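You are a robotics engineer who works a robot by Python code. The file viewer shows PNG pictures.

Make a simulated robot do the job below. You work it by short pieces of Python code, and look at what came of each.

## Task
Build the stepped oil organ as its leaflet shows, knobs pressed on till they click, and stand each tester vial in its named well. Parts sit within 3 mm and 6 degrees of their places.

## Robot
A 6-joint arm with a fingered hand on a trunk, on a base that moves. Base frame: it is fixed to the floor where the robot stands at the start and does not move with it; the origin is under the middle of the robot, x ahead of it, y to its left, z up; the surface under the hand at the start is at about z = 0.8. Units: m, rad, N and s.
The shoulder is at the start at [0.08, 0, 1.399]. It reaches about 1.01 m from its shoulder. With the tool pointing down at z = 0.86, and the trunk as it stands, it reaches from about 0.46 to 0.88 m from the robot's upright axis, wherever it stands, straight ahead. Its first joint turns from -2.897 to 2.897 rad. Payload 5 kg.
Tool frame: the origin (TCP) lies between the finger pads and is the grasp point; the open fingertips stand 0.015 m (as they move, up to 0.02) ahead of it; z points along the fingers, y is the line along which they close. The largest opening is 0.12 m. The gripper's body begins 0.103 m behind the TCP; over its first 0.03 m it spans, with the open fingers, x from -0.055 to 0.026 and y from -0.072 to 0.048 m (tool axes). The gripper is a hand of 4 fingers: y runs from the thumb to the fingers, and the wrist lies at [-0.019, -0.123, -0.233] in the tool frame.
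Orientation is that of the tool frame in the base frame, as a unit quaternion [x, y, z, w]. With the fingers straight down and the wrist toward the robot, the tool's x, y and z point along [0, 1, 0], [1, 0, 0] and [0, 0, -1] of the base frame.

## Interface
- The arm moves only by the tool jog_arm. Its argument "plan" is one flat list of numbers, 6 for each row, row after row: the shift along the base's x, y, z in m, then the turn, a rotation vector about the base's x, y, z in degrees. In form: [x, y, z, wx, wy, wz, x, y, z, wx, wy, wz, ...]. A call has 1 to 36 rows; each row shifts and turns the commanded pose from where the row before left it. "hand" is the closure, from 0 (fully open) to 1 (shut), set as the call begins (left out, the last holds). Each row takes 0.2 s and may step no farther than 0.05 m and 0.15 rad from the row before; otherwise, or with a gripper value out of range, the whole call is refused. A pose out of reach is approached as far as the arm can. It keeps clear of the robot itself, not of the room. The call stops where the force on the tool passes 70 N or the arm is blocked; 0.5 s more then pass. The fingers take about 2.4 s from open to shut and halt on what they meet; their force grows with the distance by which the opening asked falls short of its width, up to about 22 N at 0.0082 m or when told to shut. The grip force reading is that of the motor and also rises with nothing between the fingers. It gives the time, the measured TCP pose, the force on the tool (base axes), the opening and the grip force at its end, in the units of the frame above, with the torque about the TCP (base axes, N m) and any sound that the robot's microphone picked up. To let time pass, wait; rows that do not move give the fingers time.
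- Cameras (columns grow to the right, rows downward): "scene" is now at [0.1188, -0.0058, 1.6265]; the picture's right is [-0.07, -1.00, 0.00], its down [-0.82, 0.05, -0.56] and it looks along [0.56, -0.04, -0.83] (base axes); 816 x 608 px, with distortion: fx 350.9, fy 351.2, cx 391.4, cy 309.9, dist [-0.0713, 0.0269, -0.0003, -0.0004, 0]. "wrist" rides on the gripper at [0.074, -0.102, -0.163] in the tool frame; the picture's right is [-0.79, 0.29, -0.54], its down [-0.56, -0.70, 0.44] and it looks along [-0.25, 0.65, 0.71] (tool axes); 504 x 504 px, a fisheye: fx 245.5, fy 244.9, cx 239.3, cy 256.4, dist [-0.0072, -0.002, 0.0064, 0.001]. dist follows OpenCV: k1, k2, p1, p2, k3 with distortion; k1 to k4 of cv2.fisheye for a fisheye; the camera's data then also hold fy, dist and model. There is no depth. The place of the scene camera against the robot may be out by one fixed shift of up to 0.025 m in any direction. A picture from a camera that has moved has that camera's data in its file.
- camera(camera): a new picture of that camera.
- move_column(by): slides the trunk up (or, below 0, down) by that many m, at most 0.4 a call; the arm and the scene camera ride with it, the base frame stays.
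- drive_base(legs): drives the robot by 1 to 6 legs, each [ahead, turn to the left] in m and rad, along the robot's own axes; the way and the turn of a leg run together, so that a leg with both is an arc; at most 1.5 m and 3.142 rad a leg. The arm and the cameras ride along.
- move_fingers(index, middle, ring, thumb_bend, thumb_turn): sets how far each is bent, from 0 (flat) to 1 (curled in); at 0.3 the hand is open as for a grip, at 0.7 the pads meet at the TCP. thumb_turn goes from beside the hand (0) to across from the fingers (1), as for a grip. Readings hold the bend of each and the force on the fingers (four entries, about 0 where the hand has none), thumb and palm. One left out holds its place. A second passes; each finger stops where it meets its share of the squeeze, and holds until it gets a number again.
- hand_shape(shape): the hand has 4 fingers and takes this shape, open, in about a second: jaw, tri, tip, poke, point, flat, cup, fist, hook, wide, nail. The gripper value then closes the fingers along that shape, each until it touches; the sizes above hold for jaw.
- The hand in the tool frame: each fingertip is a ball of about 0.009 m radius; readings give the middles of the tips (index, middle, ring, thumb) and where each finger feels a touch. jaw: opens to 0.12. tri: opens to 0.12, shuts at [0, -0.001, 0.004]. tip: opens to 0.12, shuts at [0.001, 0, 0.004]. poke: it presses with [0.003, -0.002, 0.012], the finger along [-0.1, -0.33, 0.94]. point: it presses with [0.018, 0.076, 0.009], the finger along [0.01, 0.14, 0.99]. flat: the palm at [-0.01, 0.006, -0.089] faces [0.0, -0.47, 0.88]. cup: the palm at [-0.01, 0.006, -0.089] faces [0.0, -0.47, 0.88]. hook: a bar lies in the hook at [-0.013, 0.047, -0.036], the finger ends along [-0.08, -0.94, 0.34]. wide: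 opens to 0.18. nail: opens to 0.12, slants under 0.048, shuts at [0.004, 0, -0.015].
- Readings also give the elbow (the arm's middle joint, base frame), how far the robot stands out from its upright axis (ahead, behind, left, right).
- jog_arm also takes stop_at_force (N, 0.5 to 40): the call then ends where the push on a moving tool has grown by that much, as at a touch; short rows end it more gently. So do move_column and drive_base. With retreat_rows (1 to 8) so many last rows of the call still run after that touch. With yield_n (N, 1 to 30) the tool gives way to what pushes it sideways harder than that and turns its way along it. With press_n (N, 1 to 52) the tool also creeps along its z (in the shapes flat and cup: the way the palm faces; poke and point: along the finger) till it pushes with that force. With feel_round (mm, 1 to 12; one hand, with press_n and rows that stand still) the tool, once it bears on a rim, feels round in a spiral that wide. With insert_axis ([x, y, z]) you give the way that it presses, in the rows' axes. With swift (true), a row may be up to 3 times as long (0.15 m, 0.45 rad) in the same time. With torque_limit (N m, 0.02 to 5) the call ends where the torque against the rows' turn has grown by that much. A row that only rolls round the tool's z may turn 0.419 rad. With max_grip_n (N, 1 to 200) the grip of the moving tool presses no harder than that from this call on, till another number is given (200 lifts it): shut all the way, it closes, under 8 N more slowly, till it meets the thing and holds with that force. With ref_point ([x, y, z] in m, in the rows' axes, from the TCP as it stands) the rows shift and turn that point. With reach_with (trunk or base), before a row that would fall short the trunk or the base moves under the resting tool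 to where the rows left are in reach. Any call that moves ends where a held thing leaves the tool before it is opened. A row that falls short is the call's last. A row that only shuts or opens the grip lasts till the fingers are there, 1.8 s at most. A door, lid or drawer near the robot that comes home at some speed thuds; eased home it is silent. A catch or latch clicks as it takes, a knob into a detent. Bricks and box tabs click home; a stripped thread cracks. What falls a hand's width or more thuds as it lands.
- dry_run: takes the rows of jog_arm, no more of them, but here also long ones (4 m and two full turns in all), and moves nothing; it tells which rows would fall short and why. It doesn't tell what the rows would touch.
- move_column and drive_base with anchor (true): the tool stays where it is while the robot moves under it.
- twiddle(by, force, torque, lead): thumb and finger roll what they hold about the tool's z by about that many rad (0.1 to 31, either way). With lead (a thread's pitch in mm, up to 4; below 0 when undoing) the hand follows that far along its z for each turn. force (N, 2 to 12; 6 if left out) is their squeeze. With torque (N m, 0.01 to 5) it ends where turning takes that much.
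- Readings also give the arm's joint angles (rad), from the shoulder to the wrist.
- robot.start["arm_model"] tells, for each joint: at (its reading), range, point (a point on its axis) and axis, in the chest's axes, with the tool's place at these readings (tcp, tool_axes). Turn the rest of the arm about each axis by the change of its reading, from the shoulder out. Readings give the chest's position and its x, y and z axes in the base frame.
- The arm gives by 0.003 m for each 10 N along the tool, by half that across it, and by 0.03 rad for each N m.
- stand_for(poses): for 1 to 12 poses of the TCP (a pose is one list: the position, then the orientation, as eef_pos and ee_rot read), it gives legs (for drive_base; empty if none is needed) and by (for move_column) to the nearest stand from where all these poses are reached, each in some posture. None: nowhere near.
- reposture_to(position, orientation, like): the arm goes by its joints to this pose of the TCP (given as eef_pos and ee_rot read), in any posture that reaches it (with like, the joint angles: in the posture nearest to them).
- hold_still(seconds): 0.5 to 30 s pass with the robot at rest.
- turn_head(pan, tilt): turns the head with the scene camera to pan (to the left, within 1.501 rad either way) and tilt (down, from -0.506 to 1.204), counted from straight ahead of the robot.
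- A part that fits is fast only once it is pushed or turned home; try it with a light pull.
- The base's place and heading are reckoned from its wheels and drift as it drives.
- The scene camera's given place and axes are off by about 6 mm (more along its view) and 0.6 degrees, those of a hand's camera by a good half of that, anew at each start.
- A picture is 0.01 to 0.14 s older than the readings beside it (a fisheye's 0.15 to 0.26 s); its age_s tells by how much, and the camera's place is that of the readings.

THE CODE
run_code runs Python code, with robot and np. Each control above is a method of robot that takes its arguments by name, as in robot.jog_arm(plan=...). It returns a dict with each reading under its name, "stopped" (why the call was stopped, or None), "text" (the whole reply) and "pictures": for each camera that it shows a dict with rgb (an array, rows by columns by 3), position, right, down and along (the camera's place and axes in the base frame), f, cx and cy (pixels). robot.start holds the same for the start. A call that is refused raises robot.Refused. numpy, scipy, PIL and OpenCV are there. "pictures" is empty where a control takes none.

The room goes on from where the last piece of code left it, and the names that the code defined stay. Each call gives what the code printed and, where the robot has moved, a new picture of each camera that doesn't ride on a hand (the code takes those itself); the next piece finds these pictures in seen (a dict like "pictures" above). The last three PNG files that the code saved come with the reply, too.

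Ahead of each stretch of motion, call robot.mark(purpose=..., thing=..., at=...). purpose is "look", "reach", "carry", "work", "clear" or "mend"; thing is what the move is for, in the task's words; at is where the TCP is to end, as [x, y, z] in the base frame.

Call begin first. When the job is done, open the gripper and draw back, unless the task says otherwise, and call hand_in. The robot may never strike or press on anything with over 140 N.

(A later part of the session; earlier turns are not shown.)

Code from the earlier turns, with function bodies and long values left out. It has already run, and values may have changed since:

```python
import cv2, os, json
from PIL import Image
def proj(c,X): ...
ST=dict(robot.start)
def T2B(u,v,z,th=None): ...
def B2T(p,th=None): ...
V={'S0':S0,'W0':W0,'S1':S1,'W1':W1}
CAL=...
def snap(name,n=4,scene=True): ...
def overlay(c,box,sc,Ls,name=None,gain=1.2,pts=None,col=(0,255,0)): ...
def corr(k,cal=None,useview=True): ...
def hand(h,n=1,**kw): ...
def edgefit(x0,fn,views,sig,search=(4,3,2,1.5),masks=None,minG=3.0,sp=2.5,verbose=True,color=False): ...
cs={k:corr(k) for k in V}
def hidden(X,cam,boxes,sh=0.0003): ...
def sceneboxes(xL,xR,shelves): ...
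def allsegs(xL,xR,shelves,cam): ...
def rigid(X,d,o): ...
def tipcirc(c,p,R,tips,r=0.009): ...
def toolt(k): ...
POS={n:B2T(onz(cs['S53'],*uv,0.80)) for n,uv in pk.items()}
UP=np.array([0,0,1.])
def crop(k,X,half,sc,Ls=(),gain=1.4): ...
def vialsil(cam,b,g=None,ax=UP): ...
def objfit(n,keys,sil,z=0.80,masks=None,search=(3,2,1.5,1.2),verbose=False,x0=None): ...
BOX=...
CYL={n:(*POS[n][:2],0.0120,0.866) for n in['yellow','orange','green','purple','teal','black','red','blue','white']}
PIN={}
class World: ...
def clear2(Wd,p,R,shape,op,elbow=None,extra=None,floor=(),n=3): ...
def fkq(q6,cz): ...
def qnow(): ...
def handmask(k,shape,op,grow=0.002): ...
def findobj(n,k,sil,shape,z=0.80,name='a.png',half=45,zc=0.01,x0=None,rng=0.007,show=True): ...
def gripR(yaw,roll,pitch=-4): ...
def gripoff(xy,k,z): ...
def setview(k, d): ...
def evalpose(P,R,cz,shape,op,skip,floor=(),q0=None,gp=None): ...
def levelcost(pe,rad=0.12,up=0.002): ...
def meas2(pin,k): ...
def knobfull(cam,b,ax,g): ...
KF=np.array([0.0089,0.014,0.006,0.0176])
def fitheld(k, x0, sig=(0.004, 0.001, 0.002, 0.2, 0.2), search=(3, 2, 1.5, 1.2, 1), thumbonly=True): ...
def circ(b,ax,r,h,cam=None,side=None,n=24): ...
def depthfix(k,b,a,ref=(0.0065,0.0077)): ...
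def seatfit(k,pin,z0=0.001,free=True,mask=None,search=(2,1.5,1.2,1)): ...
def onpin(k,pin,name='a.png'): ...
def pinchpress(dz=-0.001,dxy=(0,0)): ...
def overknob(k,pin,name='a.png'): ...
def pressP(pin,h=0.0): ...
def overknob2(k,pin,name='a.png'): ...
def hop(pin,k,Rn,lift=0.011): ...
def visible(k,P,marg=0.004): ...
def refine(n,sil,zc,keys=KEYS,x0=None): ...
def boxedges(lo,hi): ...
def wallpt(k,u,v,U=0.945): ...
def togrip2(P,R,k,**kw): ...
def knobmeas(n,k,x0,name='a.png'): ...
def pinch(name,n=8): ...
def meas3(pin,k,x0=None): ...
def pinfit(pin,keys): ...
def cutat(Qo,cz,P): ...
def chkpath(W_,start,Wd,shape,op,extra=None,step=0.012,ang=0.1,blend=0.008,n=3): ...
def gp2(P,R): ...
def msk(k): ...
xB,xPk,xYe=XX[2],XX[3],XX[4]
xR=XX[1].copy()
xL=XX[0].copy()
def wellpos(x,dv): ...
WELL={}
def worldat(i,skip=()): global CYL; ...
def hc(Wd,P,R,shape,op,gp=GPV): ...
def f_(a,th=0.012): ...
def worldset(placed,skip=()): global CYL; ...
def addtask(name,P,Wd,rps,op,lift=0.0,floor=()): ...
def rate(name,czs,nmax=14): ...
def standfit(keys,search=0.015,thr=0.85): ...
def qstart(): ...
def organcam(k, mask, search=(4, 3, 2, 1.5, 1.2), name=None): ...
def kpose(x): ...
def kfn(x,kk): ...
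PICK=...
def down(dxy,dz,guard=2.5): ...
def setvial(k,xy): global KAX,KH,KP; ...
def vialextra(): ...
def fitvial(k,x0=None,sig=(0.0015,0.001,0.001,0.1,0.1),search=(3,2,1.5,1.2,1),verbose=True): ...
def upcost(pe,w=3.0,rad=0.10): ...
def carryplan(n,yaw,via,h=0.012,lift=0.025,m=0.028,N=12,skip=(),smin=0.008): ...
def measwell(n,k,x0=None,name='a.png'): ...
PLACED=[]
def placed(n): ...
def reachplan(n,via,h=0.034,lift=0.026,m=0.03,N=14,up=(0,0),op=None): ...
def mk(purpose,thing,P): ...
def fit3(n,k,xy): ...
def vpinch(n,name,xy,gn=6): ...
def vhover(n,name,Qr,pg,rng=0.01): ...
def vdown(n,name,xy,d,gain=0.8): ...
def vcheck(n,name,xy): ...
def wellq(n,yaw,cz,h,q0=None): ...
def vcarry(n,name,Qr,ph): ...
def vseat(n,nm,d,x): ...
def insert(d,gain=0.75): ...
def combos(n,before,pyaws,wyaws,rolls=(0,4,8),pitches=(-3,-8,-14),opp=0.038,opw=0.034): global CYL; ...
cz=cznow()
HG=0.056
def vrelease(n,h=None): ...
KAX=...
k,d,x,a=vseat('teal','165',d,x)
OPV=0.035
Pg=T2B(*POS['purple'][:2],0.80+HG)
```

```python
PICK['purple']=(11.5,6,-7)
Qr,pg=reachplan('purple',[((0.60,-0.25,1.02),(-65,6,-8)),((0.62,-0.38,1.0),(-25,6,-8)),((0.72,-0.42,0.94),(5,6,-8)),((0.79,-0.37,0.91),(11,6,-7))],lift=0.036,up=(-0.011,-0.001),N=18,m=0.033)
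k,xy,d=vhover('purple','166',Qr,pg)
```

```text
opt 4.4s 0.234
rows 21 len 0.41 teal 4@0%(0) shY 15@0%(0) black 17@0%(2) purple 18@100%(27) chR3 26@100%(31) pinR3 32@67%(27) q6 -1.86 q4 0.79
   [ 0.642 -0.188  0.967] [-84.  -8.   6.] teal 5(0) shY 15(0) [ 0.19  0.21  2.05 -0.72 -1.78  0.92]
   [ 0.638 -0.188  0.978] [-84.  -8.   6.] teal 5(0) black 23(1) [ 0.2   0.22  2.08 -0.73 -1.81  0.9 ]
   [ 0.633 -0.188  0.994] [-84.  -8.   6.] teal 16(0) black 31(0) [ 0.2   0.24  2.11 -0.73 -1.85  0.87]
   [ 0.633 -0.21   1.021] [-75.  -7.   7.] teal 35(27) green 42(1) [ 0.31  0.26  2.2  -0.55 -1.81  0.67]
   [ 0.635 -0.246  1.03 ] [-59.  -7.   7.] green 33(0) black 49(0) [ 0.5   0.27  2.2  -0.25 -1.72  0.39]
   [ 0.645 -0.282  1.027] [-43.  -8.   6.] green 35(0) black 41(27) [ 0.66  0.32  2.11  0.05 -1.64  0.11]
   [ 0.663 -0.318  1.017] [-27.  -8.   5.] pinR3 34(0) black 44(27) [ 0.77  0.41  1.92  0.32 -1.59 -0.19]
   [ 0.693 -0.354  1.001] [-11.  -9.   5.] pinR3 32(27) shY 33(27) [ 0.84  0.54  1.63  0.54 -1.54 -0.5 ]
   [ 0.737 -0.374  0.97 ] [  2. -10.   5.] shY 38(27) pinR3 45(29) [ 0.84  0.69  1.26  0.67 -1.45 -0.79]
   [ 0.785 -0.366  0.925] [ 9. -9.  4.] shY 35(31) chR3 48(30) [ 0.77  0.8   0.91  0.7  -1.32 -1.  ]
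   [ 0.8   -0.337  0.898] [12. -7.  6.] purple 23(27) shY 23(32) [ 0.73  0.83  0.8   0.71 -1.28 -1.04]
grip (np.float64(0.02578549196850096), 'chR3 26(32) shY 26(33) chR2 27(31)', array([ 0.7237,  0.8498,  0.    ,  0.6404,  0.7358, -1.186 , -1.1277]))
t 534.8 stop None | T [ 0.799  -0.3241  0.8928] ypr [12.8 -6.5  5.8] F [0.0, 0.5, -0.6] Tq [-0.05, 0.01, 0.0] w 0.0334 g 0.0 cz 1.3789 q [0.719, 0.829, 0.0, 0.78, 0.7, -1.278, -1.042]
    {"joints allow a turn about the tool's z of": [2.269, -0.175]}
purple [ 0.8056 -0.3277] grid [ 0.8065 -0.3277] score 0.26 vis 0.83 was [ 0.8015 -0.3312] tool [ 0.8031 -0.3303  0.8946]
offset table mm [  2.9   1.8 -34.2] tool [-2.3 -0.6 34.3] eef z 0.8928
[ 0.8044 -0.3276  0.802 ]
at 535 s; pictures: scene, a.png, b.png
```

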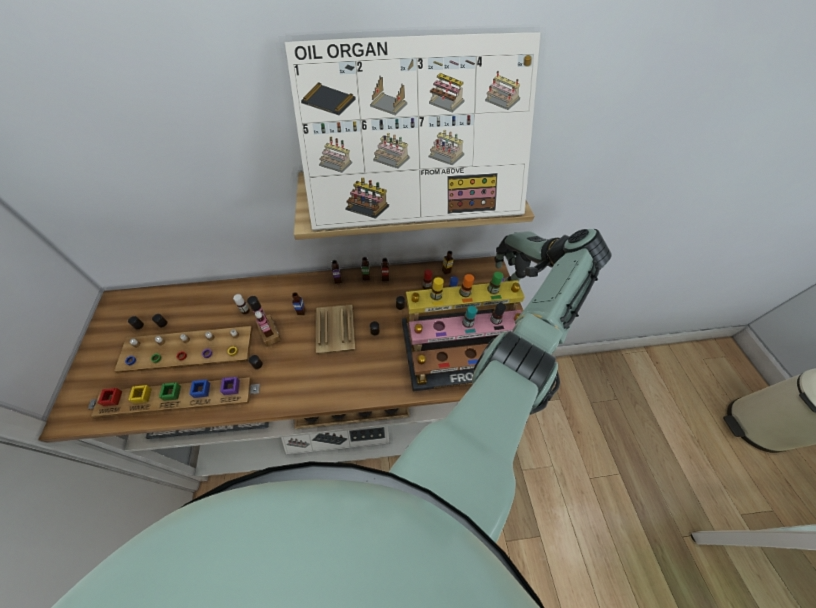

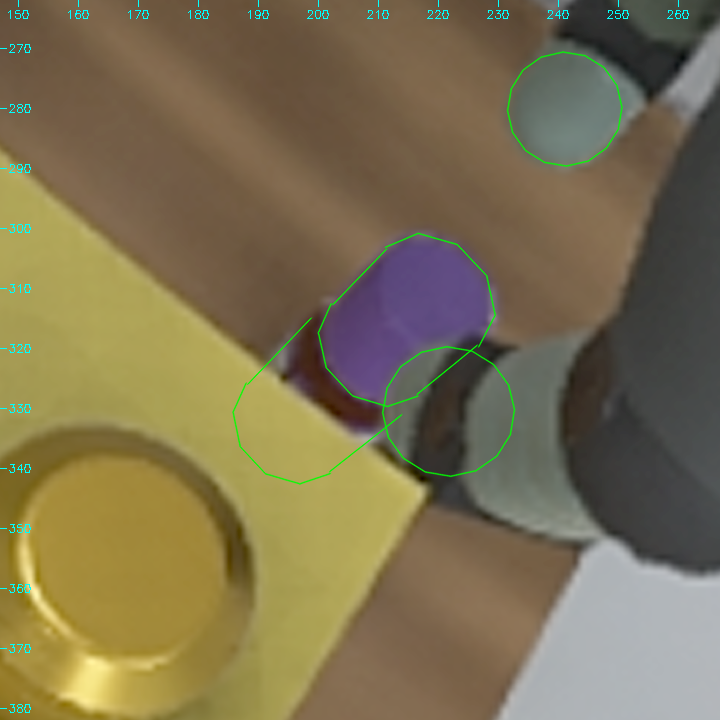

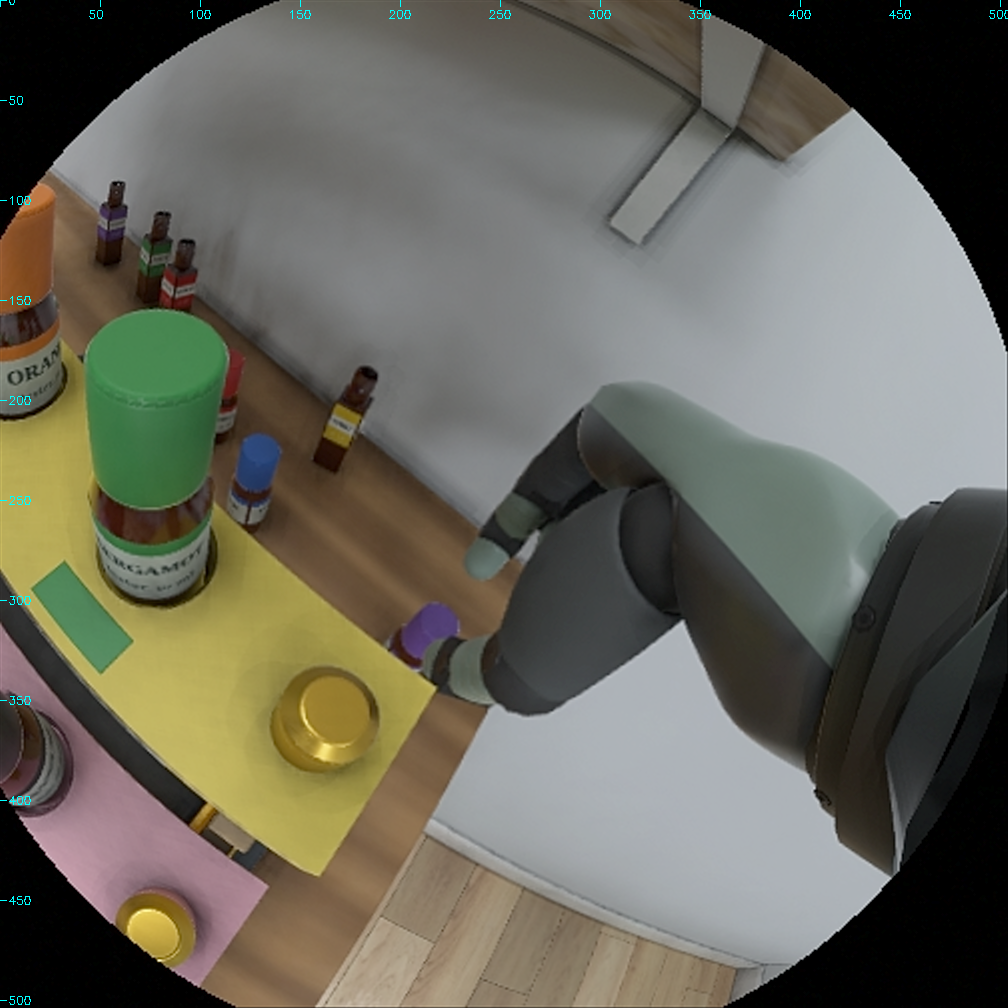

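```python
def vmask(k):
    m=handmask(k,'tip',round(V[k]['st']['gripper_width'],3));mm=np.zeros((504,504),np.uint8)
    for o in PLACED:
        P=np.array(vialsil(cs[k]['position'],T2B(*(np.array(WELL[o])-[0,0,0.013])))).reshape(-1,3);u=proj(cs[k],P)
        if np.isfinite(u).all() and np.abs(u).max()<2000: cv2.fillConvexPoly(mm,cv2.convexHull(u.astype(np.int32)),1)
    for o in PIN:
        P=np.array(knobfull(cs[k]['position'],T2B(*(PIN[o]-[0,0,0.009])),UP,KF)).reshape(-1,3);u=proj(cs[k],P)
        if np.isfinite(u).all() and np.abs(u).max()<2000: cv2.fillConvexPoly(mm,cv2.convexHull(u.astype(np.int32)),1)
    return m|(cv2.dilate(mm,np.ones((5,5),np.uint8))>0)
A=organcam2(k,vmask(k),0.003)
def shelfmask(k):
    lo,hi=BOX['shY'][:2];P=np.array([T2B(u,v,z) for u in np.linspace(lo[0],hi[0],8) for v in np.linspace(lo[1],lo[1]+0.08,8) for z in (hi[2],)])
    mm=np.zeros((504,504),np.uint8);cv2.fillConvexPoly(mm,cv2.convexHull(proj(cs[k],P).astype(np.int32)),1);return cv2.dilate(mm,np.ones((3,3),np.uint8))>0
m=handmask(k,'tip',0.034,0.001)|shelfmask(k)
xy=objfit('purple',[k],vialsil,masks={k:m},search=(3,2,1.5,1.2),x0=np.array([0.803,-0.329]),verbose=True);print(xy)
d=gripoff(xy,k,0.80+HG);p,R=toolt(k)
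Wd=World(('purple',))
for f in (0,0.5,1): print(clear2(Wd,p+T2B(*d)*f,R,'tip',0.035,fkq(qnow(),cz)[2],n=5))
Ls=list(A)+vialsil(cs[k]['position'],T2B(*xy,0.8))
Image.fromarray(overlay(cs[k],(0,200,300,500),3,Ls,gain=1.3)).save('a.png')
c2=dict(cs[k]);c2['position']=c2['position']+T2B(*d)
print('at grip: cap top px',proj(c2,T2B(*xy,0.8654)),'shelf corner',proj(c2,T2B(BOX['shY'][1][0],BOX['shY'][0][1],BOX['shY'][1][2])))
for n_ in ('blue','red'): print(findobj(n_,k,vialsil,'tip',show=False,rng=0.006))
```

```text
edgefit n 572 med 0.18 inl 0.92
W166 cam shift [5.2 4.  3.6] [-0.12  0.45  0.23]
edgefit n 56 med 0.18 inl 0.98
[ 0.8    -0.3315]
offset table mm [  1.4   2.  -31.4] tool [-1.6 -2.  31.4] eef z 0.8928
(np.float64(0.020587761044445256), 'shY 21(32) chR3 26(31) chR2 34(29) pinR3 43(32) green 49(51)')
(np.float64(0.020881158083207257), 'shY 21(32) chR3 25(32) chR2 29(31) green 39(51) pinR3 43(32)')
(np.float64(0.024769878044394025), 'chR3 25(32) shY 25(33) chR2 26(31) green 31(51) base 36(27)')
at grip: cap top px [236.7573 298.4234] shelf corner [262.0384 322.6778]
blue [ 0.8112 -0.2061] grid [ 0.8122 -0.2055] score 0.35 vis 1.00 was [ 0.8132 -0.204 ] tool [ 0.799  -0.3343  0.8918]
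[ 0.8112 -0.2061]
red [ 0.8446 -0.1394] grid [ 0.8435 -0.1404] score 0.20 vis 1.00 was [ 0.846  -0.1379] tool [ 0.799  -0.3343  0.8918]
[ 0.8446 -0.1394]
at 535 s; pictures: a.png
```

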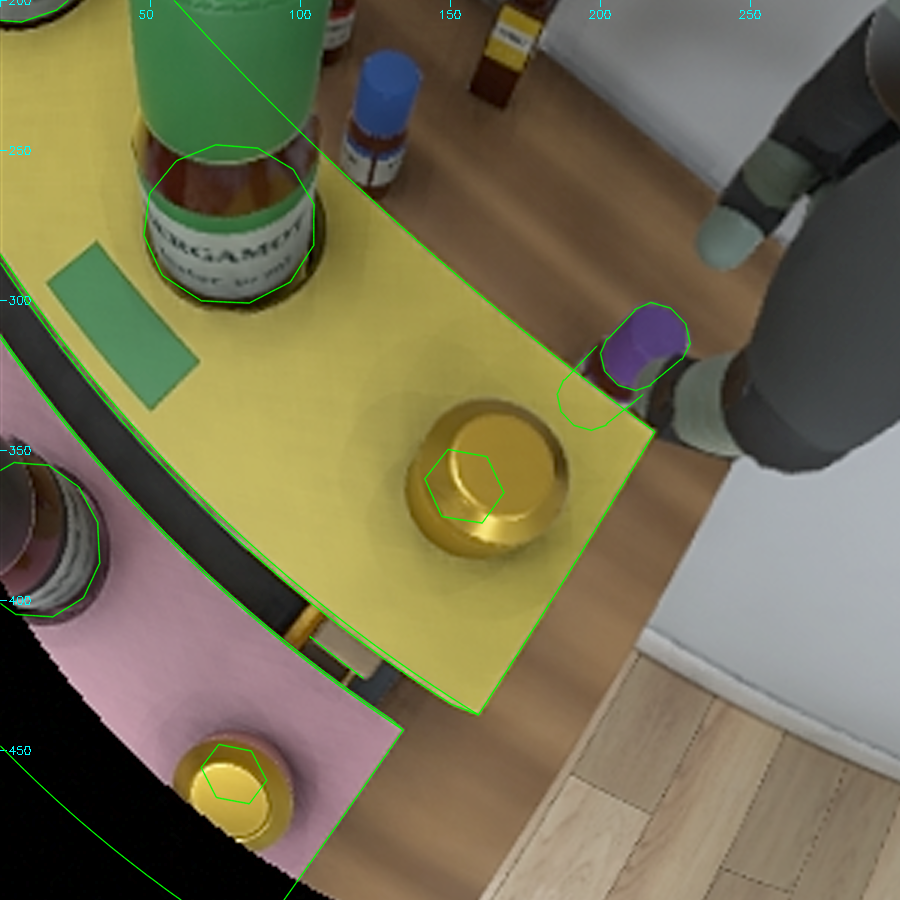

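```python
xyP=xy.copy()
down([d[0]*0.8,d[1]*0.8],d[2]+0.0005)
snap('167',scene=False);k='W167';cs[k]=corr(k)
A=organcam2(k,vmask(k),0.003)
d=gripoff(xyP,k,0.80+HG)
m=handmask(k,'tip',0.034,0.001)|shelfmask(k)
xy=objfit('purple',[k],vialsil,masks={k:m},search=(2,1.5,1.2),x0=xyP,verbose=True);print(xy)
d2=gripoff(xy,k,0.80+HG);p,R=toolt(k)
Image.fromarray(crop(k,T2B(*xy,0.85),50,8,list(A)+vialsil(cs[k]['position'],T2B(*xy,0.8))+tipcirc(cs[k],p,R,V[k]['st']['fingertips'][::3]))).save('a.png')
Image.fromarray(overlay(cs[k],(0,0,504,504),2,list(A),gain=1.3)).save('b.png')
```

```text
t 536.4 stop None | T [ 0.8002 -0.3234  0.8619] ypr [12.8 -6.5  5.8] F [0.1, 0.7, -0.8] Tq [-0.01, -0.02, 0.02] w 0.0334 g 0.1 cz 1.3789 q [0.716, 0.853, 0.0, 0.641, 0.726, -1.187, -1.119]
    {"joints allow a turn about the tool's z of": [2.094, 0.0]}
   now [ 0.8001 -0.3235  0.8612] [12.77 -6.56  5.88] moved [  1.    1.9 -33.1] F_T [-0.   0.7 -0.8] ff [0.2, 0.1, 0.0, 0.0, 0.0, 0.0]
edgefit n 479 med 0.18 inl 0.89
W167 cam shift [3.  5.2 5.2] [-0.67  0.    0.08]
offset table mm [-0.3 -0.6  4.7] tool [ 0.1  0.1 -4.8] eef z 0.8619
edgefit n 6 med 0.09 inl 1.0
[ 0.799 -0.333]
offset table mm [-1.4 -2.1  4.7] tool [-1.2 -1.2 -5.1] eef z 0.8619
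at 536 s; pictures: scene, a.png, b.png
```

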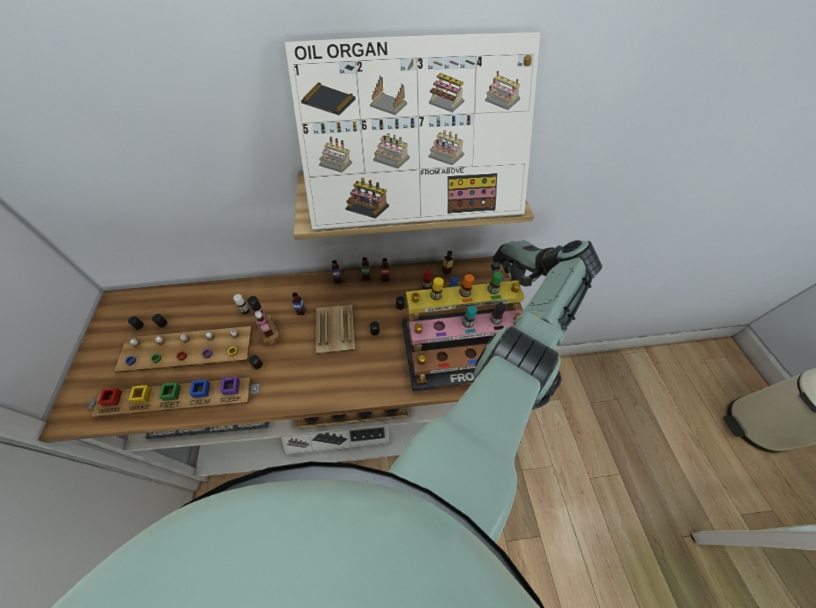

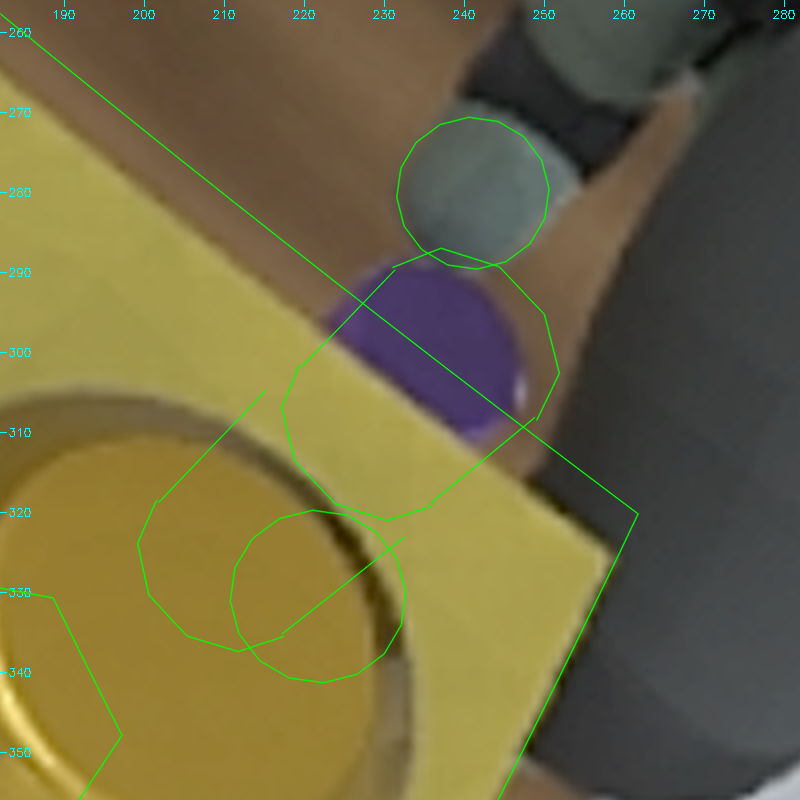

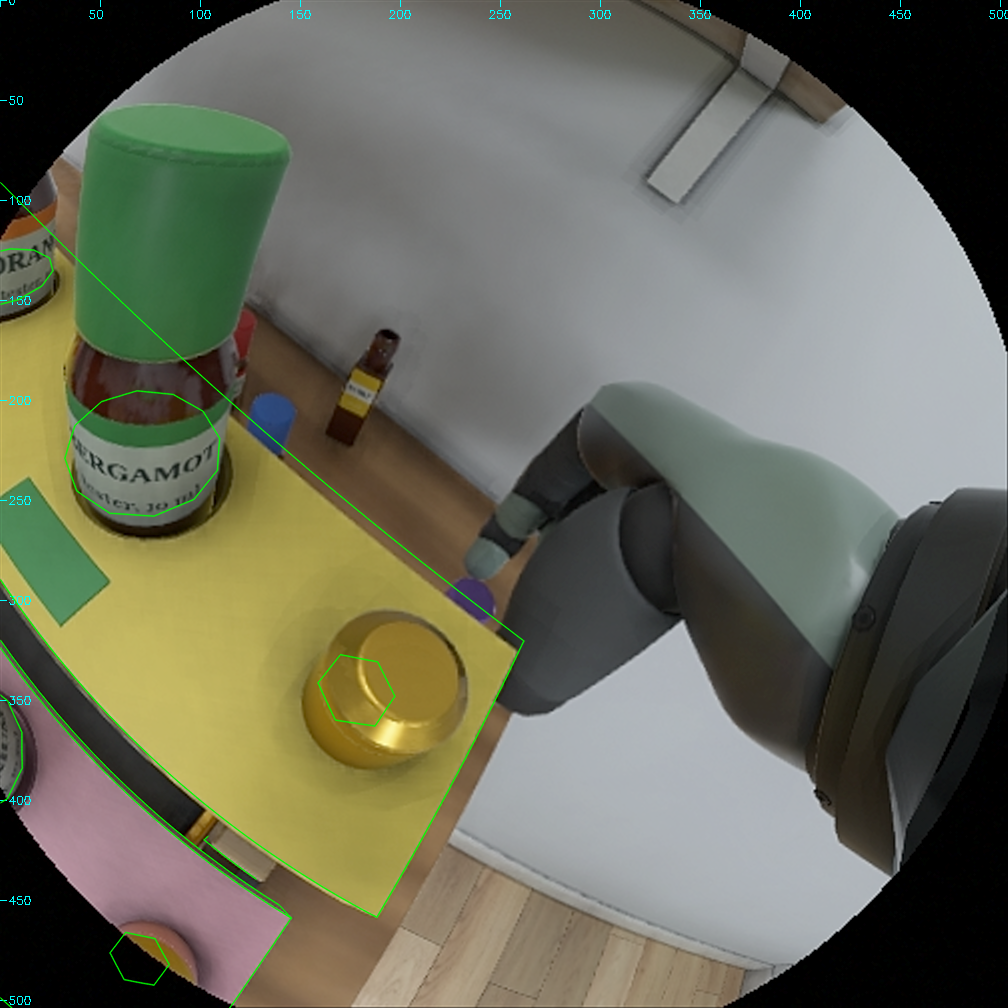

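```python
def organcam3(k,mask,view0,search=(7,5,3,2,1.5,1.2),sr=0.003):
    sh=[xB,xPk,xYe];B=sceneboxes(xL,xR,sh);CAL['view'][k]=view0.copy();c=cs[k]=corr(k)
    A=allsegs(xL,xR,sh,c['position']);A=A[~(hidden(A[:,0],c['position'],B)|hidden(A[:,1],c['position'],B))]
    d=edgefit(np.zeros(6),lambda x,kk:rigid(A,x,c['position']),{k:c},[0.003]*3+[sr]*3,search=search,masks={k:mask},sp=2.0)
    setview(k,d);print(k,'extra cam shift',(B2T(d[:3])*1000).round(1),np.degrees(d[3:]).round(2));return A
CAL['view'][k]=CAL['view']['W166'].copy();cs[k]=corr(k)
A=organcam3(k,vmask(k),CAL['view']['W166'])
d=gripoff(xyP,k,0.80+HG)
m=handmask(k,'tip',0.034,0.0)&False|shelfmask(k)
xy=objfit('purple',[k],vialsil,masks={k:m},search=(2,1.5,1.2),x0=xyP,verbose=True);print(xy)
d2=gripoff(xy,k,0.80+HG);p,R=toolt(k)
Image.fromarray(crop(k,T2B(*xy,0.85),50,8,list(A)+vialsil(cs[k]['position'],T2B(*xy,0.8))+tipcirc(cs[k],p,R,V[k]['st']['fingertips'][::3]))).save('a.png')
Image.fromarray(overlay(cs[k],(0,0,504,504),2,list(A),gain=1.3)).save('b.png')
```

```text
edgefit n 634 med 0.17 inl 0.81
W167 extra cam shift [-1.9 -0.6 -1.5] [ 0.02 -0.32 -0.17]
offset table mm [-0.7 -0.8  0.9] tool [-0.5 -0.8 -1. ] eef z 0.8619
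edgefit n 28 med 0.1 inl 0.96
[ 0.7988 -0.3312]
offset table mm [-1.9 -0.5  0.9] tool [-0.  -1.9 -1.1] eef z 0.8619
at 536 s; pictures: a.png, b.png
```

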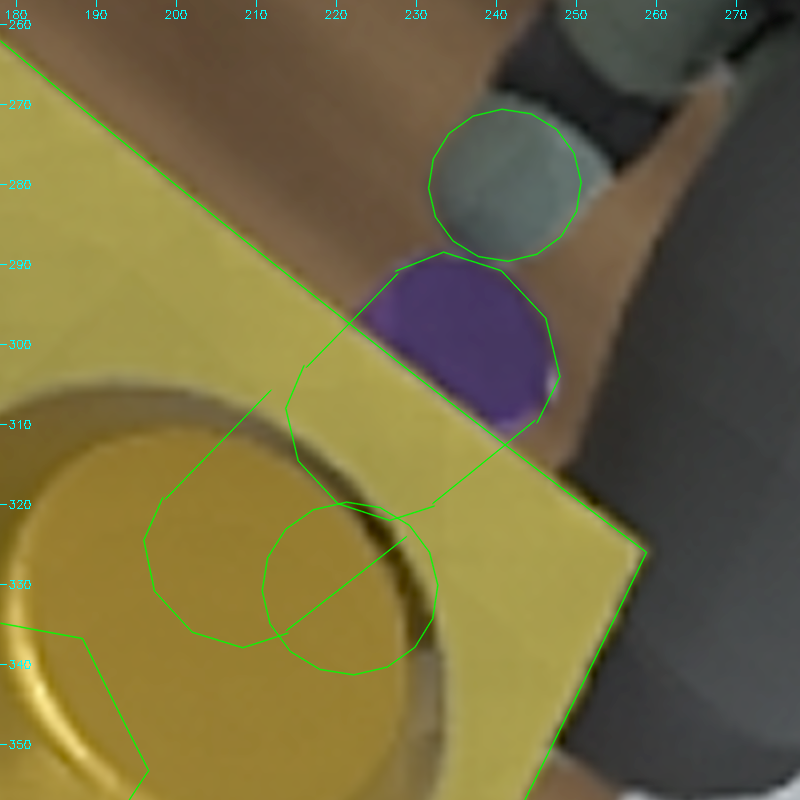

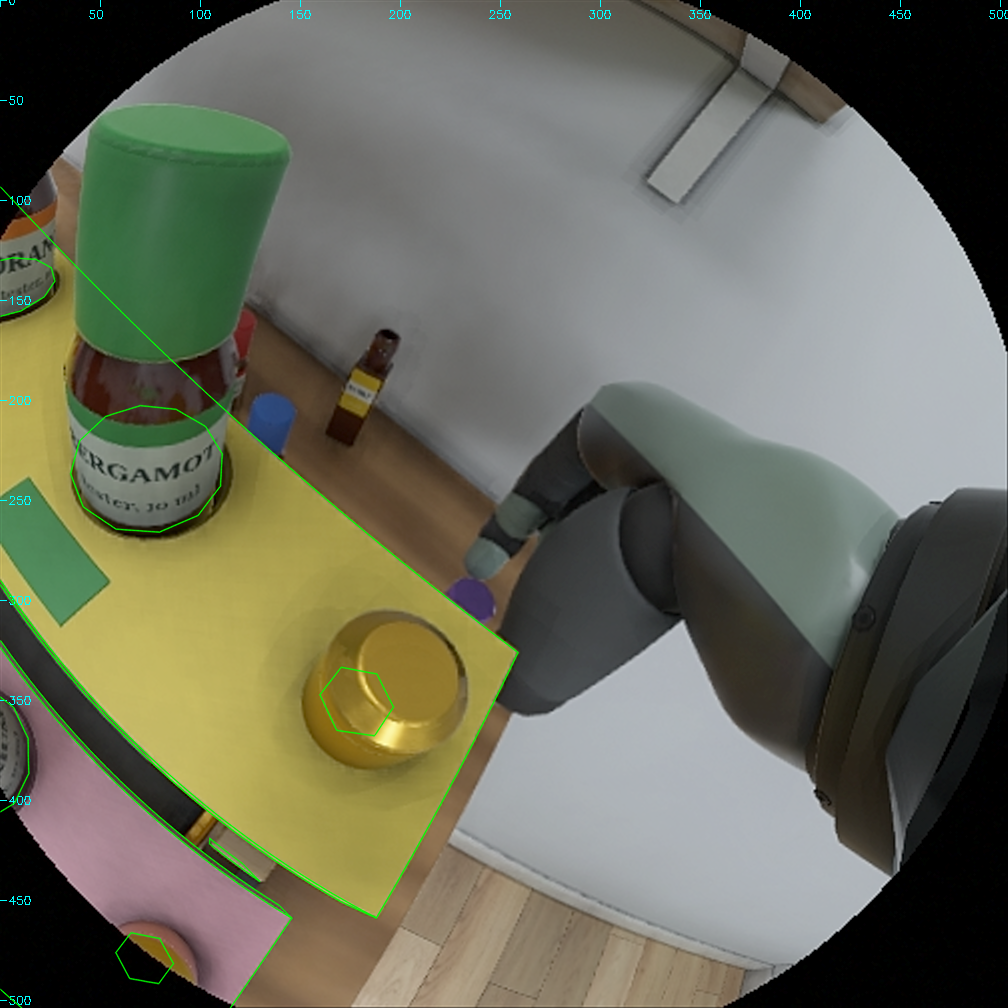

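```python
hand(1.0,2,max_grip_n=6);snap('168',scene=False);k='W168';print(ST.get('touch'))
CAL['view'][k]=CAL['view']['W167'].copy();cs[k]=corr(k);A=organcam3(k,vmask(k),CAL['view']['W167'],search=(4,3,2,1.5,1.2))
xy=objfit('purple',[k],vialsil,masks={k:shelfmask(k)},search=(2,1.5,1.2),x0=xy,verbose=True);print(xy)
setvial(k,xy);CYL.pop('purple',None);KAX=KAX/np.linalg.norm(KAX);p,R=toolt(k)
Image.fromarray(crop(k,T2B(*xy,0.85),40,8,vialsil(cs[k]['position'],T2B(*xy,0.8))+tipcirc(cs[k],p,R,V[k]['st']['fingertips'][::3]))).save('a.png')
BIAS=np.array([0.004,0.002,0.0])
Qr,ph=carryplan('purple',-80,[((0.78,-0.375,0.94),8),((0.70,-0.385,1.0),-8),((0.61,-0.34,1.04),-35),((0.575,-0.22,1.03),-60),((0.60,-0.135,1.01),-75)],N=20,h=0.011,m=0.03)
```

```text
t 538.1 stop None | T [ 0.8004 -0.3235  0.8621] ypr [12.8 -6.5  5.8] F [0.1, -0.3, 0.2] Tq [-0.01, -0.01, 0.01] w 0.0163 g 5.8 cz 1.3789 q [0.716, 0.853, 0.0, 0.639, 0.726, -1.187, -1.119]
    {'mean force': [-0.06, 0.0, -0.05], 'touch': [[0.0014, 0.0092, 0.0047], None, None, [-0.0001, -0.0128, 0.004]], "joints allow a turn about the tool's z of": [2.094, 0.0]}
   now [ 0.8002 -0.3236  0.8614] [12.78 -6.55  5.87] ff [5.8, 0.0, 0.1, 0.1, 5.9, 0.0] tips [[0.0018, 0.0153, 0.0048], [-0.0105, -0.0028, -0.0645], [-0.0331, -0.0078, -0.0743], [0.0005, -0.0201, 0.0039]] bend [0.65, 0.98, 1.0, 0.64, 1.0]
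[[0.0014, 0.0092, 0.0047], None, None, [-0.0001, -0.0128, 0.004]]
edgefit n 610 med 0.18 inl 0.83
W168 extra cam shift [0.  0.  0.3] [ 0.01 -0.07  0.01]
edgefit n 27 med 0.22 inl 1.0
[ 0.7974 -0.3311]
KP [ 0.001  -0.0039  0.0041] KAX [ 0.104  0.115 -0.988] KH 0.0549 touch mid [ 0.0006 -0.0018  0.0043]
opt 1.9s 0.312
rows 24 len 0.54 table -1@0%(62) shP 8@100%(62) shY 11@100%(62) green 26@0%(51) chR3 27@2%(32) pinL2 27@100%(62) q6 -1.89 q4 0.65
   [ 0.804 -0.328  0.862] [12. -7.  6.] tilt nan table -1(62) green 26(51) [ 0.71  0.85  0.65  0.72 -1.19 -1.11]
   [ 0.804 -0.328  0.873] [13. -7.  6.] tilt nan table 11(62) shY 26(32) [ 0.71  0.84  0.7   0.71 -1.23 -1.09]
   [ 0.8   -0.34   0.902] [10. -7.  6.] tilt 0 shY 25(32) chR3 32(31) [ 0.73  0.82  0.82  0.69 -1.29 -1.  ]
   [ 0.776 -0.364  0.936] [ 5. -7.  6.] tilt nan shY 32(30) chR3 45(29) [ 0.77  0.78  1.    0.65 -1.37 -0.88]
   [ 0.732 -0.376  0.975] [-2. -7.  6.] tilt nan shY 35(63) chR3 45(62) [ 0.83  0.69  1.29  0.6  -1.48 -0.69]
   [ 0.684 -0.375  1.007] [-13.  -6.   6.] tilt nan shY 32(62) pinR3 41(62) [ 0.86  0.59  1.57  0.52 -1.58 -0.49]
   [ 0.643 -0.357  1.028] [-25.  -6.   6.] tilt nan shY 31(62) pinR2 42(62) [ 0.86  0.49  1.84  0.4  -1.65 -0.27]
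   [ 0.607 -0.306  1.037] [-39.  -6.   6.] tilt 0 black 35(62) pinR2 43(62) [ 0.78  0.34  2.13  0.18 -1.73 -0.01]
   [ 0.589 -0.257  1.036] [-51.  -6.   6.] tilt nan black 32(62) teal 59(62) [ 0.65  0.24  2.3  -0.06 -1.78  0.19]
   [ 0.585 -0.196  1.026] [-62.  -6.   6.] tilt 0 teal 31(62) shP 51(62) [ 0.41  0.16  2.38 -0.36 -1.83  0.44]
   [ 0.606 -0.153  1.013] [-71.  -6.   6.] tilt nan teal 30(62) shP 33(62) [ 0.21  0.16  2.32 -0.58 -1.87  0.66]
   [ 0.635 -0.13   0.995] [-78.  -7.   6.] tilt nan shP 15(62) shY 18(62) [ 0.1   0.2   2.19 -0.71 -1.89  0.85]
   [ 0.643 -0.125  0.988] [-80.  -7.   6.] tilt nan shP 8(62) shY 11(62) [ 0.07  0.21  2.15 -0.73 -1.89  0.9 ]
at 538 s; pictures: scene, a.png
```

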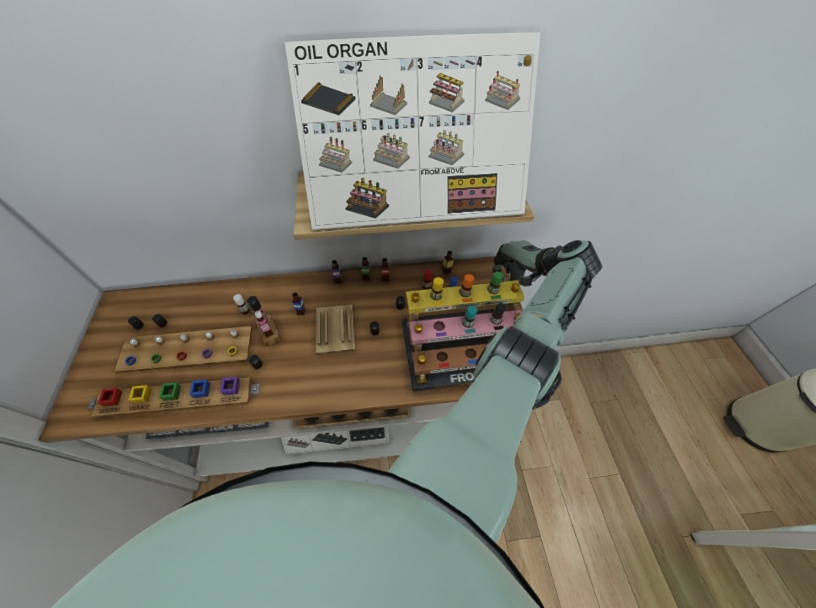

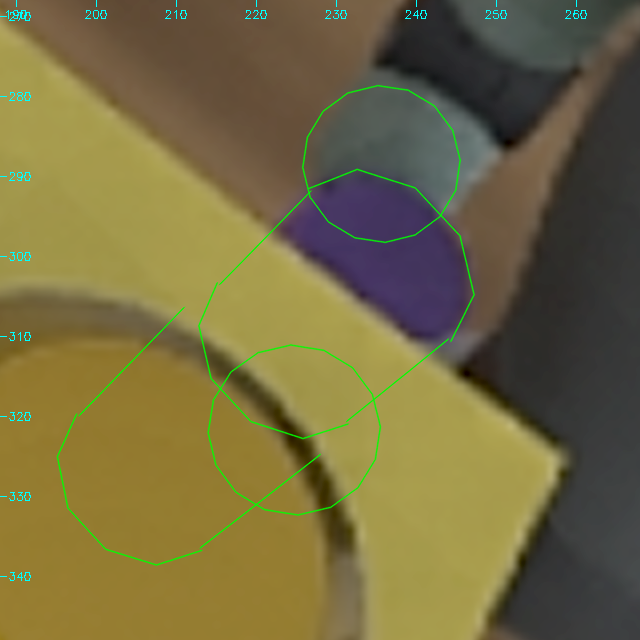

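```python
KP=np.array([0.0003,-0.002,0.0043]);KH=0.0572
Qr,ph=carryplan('purple',-80,[((0.78,-0.375,0.94),8),((0.70,-0.385,1.0),-8),((0.61,-0.34,1.04),-35),((0.575,-0.22,1.03),-60),((0.60,-0.135,1.01),-75)],N=20,h=0.012,m=0.03)
k,d,x,a=vcarry('purple','169',np.vstack([Qr,Qr[-1:]]),ph)
```

```text
opt 2.5s 0.31
rows 24 len 0.54 table -3@0%(62) shP 9@100%(62) shY 11@100%(62) green 26@0%(51) chR3 27@2%(32) pinL2 27@100%(62) q6 -1.9 q4 0.65
   [ 0.804 -0.328  0.862] [12. -7.  6.] tilt nan table -3(62) green 26(51) [ 0.71  0.85  0.65  0.72 -1.19 -1.11]
   [ 0.804 -0.328  0.874] [13. -7.  6.] tilt nan table 8(62) shY 26(32) [ 0.71  0.84  0.7   0.71 -1.23 -1.09]
   [ 0.801 -0.337  0.899] [11. -7.  6.] tilt 0 shY 25(32) chR3 31(31) [ 0.73  0.82  0.81  0.69 -1.28 -1.01]
   [ 0.778 -0.363  0.931] [ 5. -7.  6.] tilt nan shY 31(31) chR3 44(29) [ 0.77  0.78  0.99  0.65 -1.35 -0.88]
   [ 0.733 -0.377  0.966] [-3. -7.  6.] tilt nan shY 37(64) pinR3 45(29) [ 0.82  0.68  1.28  0.59 -1.46 -0.69]
   [ 0.679 -0.377  0.999] [-15.  -7.   6.] tilt nan shY 34(62) pinR3 44(62) [ 0.87  0.56  1.6   0.5  -1.56 -0.46]
   [ 0.636 -0.356  1.02 ] [-28.  -7.   6.] tilt nan shY 30(62) pinR2 35(62) [ 0.86  0.45  1.87  0.36 -1.63 -0.24]
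   [ 0.606 -0.311  1.032] [-40.  -7.   6.] tilt nan pinR2 36(62) black 38(62) [ 0.79  0.34  2.12  0.17 -1.71 -0.01]
   [ 0.587 -0.26   1.035] [-52.  -7.   6.] tilt nan black 31(62) shP 56(62) [ 0.65  0.24  2.3  -0.07 -1.77  0.2 ]
   [ 0.584 -0.198  1.027] [-62.  -6.   6.] tilt 0 teal 32(62) shP 50(62) [ 0.42  0.16  2.38 -0.35 -1.83  0.43]
   [ 0.604 -0.153  1.016] [-70.  -6.   6.] tilt 0 teal 29(62) shP 34(62) [ 0.22  0.16  2.33 -0.57 -1.88  0.64]
   [ 0.635 -0.129  0.998] [-78.  -7.   6.] tilt nan shP 16(62) shY 19(62) [ 0.09  0.2   2.2  -0.71 -1.89  0.84]
   [ 0.643 -0.123  0.991] [-80.  -7.   6.] tilt nan shP 9(62) shY 11(62) [ 0.07  0.21  2.15 -0.74 -1.9   0.9 ]
t 543.5 stop None | T [ 0.6376 -0.1186  0.9914] ypr [-79.5  -6.8   6.2] F [-0.3, 0.6, 0.2] Tq [0.0, 0.01, 0.04] w 0.0163 g 6.0 cz 1.3789 q [0.068, 0.211, 0.0, 2.152, -0.737, -1.894, 0.902]
    {'mean force': [-0.15, -0.32, -0.65], 'touch': [[0.001, 0.0092, 0.0044], None, None, [-0.0006, -0.0135, 0.0043]], "joints allow a turn about the tool's z of": [0.175, -2.094]}
edgefit n 642 med 0.18 inl 0.8
W169 cam shift [3.  2.6 2.2] [-0.06  0.    0.14]
edgefit n 94 med 0.24 inl 0.88
W169 x [ 0.0005 -0.0023  0.004   0.0072 -0.0376] axis [-0.019  0.038  0.999] tilt 2.4 bottom [ 0.6417 -0.1266  0.9281]
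well - vial bottom mm [ -2.3   3.3 -10.7] nominal [ -1.5   1.6 -10.4] touch [[0.001, 0.0092, 0.0044], None, None, [-0.0006, -0.0135, 0.0043]]
at 544 s; pictures: scene, a.png
```

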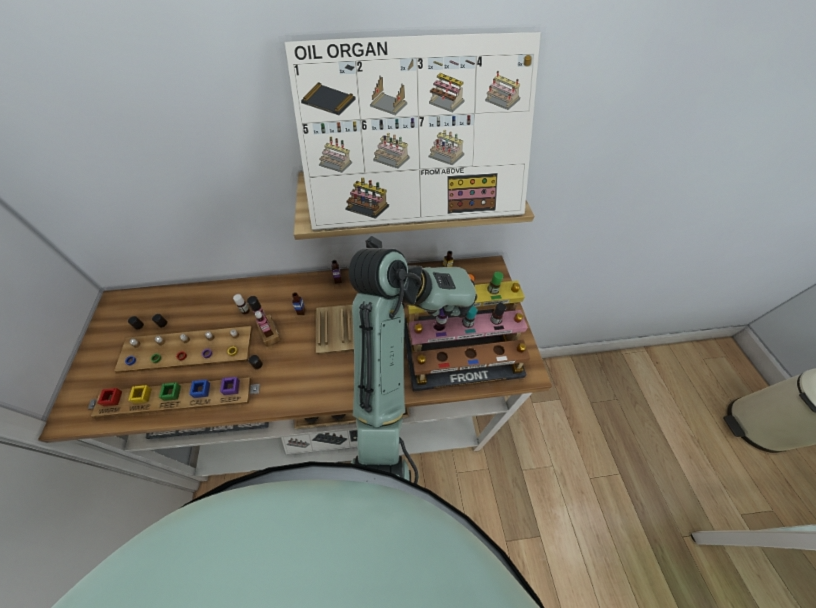

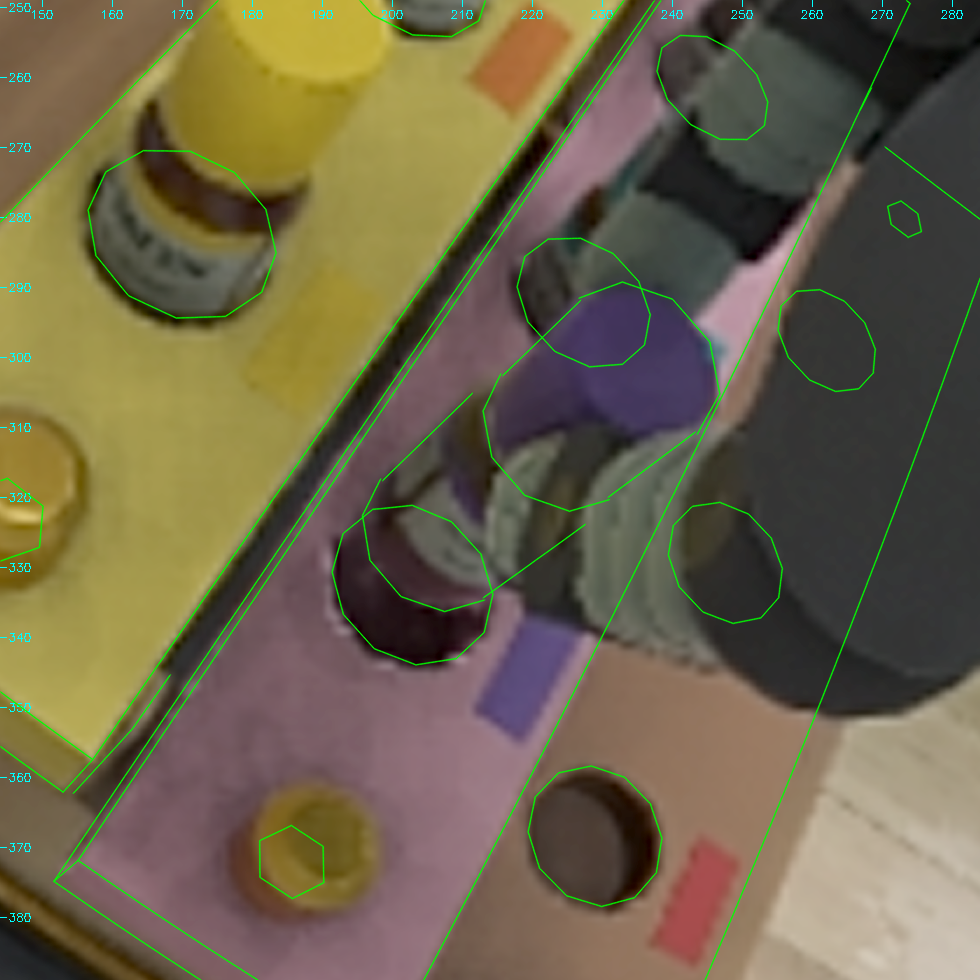

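```python
d[0]+=0.0006
k,d,x,a=vseat('purple','170',d,x)
```

```text
t 544.4 stop None | T [ 0.6361 -0.1164  0.9857] ypr [-79.4  -6.8   6.4] F [0.1, -0.5, -1.5] Tq [-0.01, -0.01, 0.02] w 0.0163 g 5.9 cz 1.3789 q [0.061, 0.195, 0.0, 2.152, -0.737, -1.883, 0.918]
    {'touch': [[0.001, 0.0092, 0.0037], None, None, [-0.0002, -0.0128, 0.0039]], "joints allow a turn about the tool's z of": [0.175, -2.269]}
   now [ 0.6335 -0.1167  0.9851] [-79.5   -6.75   6.3 ] moved [-4.6  1.4 -6.4] F_T [ 0.2 -0.5 -1.5] ff [5.6, 0.1, 0.0, 0.0, 5.7, 0.0]
edgefit n 617 med 0.19 inl 0.81
W170 cam shift [1.6 0.7 0.8] [-0.01 -0.04  0.11]
edgefit n 96 med 0.14 inl 0.91
W170 x [ 0.0003 -0.0027  0.0038  0.0162 -0.0448] axis [-0.029  0.043  0.999] tilt 3.0 bottom [ 0.6388 -0.1234  0.9234]
well - vial bottom mm [ 0.6  0.1 -6. ] nominal [ 1.7 -1.5 -5.5] touch [[0.001, 0.0092, 0.0037], None, None, [-0.0002, -0.0128, 0.0039]]
t 547.5 stop stopped in row 12: the force on the tool changed by as much as was asked; the commanded pose now lies on the row's line, as far along as the tool got | T [ 0.6342 -0.1154  0.9656] ypr [-79.4  -6.8   6.4] F [-0.6, -0.4, 0.6] Tq [0.02, 0.0, -0.06] w 0.014 g 6.3 cz 1.3789 q [0.061, 0.168, 0.0, 2.126, -0.726, -1.843, 0.956]
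    {'touch': [[0.0008, 0.01, 0.0055], None, None, [0.0009, -0.0107, 0.0038]], "joints allow a turn about the tool's z of": [0.175, -2.269], 'stopped in row 12': "the force on the tool changed by as much as was asked; the commanded pose now lies on the row's line, as far along as the tool got"}
   now [ 0.6345 -0.1161  0.9661] [-79.42  -6.82   6.29] moved [  0.9   0.6 -19. ] F_T [-0.5 -0.5  0.6] ff [6.0, 0.1, 0.0, 0.0, 5.7, 0.0]
went down 20.1 of 18.0 None
edgefit n 625 med 0.17 inl 0.82
W170b cam shift [1.6 1.2 1.1] [-0.04  0.03  0.17]
edgefit n 93 med 0.24 inl 0.83
W170b x [ 0.0011 -0.0017  0.0035 -0.0297 -0.1069] axis [0.005 0.111 0.994] tilt 6.4 bottom [ 0.6388 -0.1278  0.9047]
well - vial bottom mm [ 0.6  4.6 12.7] nominal [ 0.6 -1.8 14. ] touch [[0.0008, 0.01, 0.0055], None, None, [0.0009, -0.0107, 0.0038]]
at 547 s; pictures: scene, a.png, b.png
```

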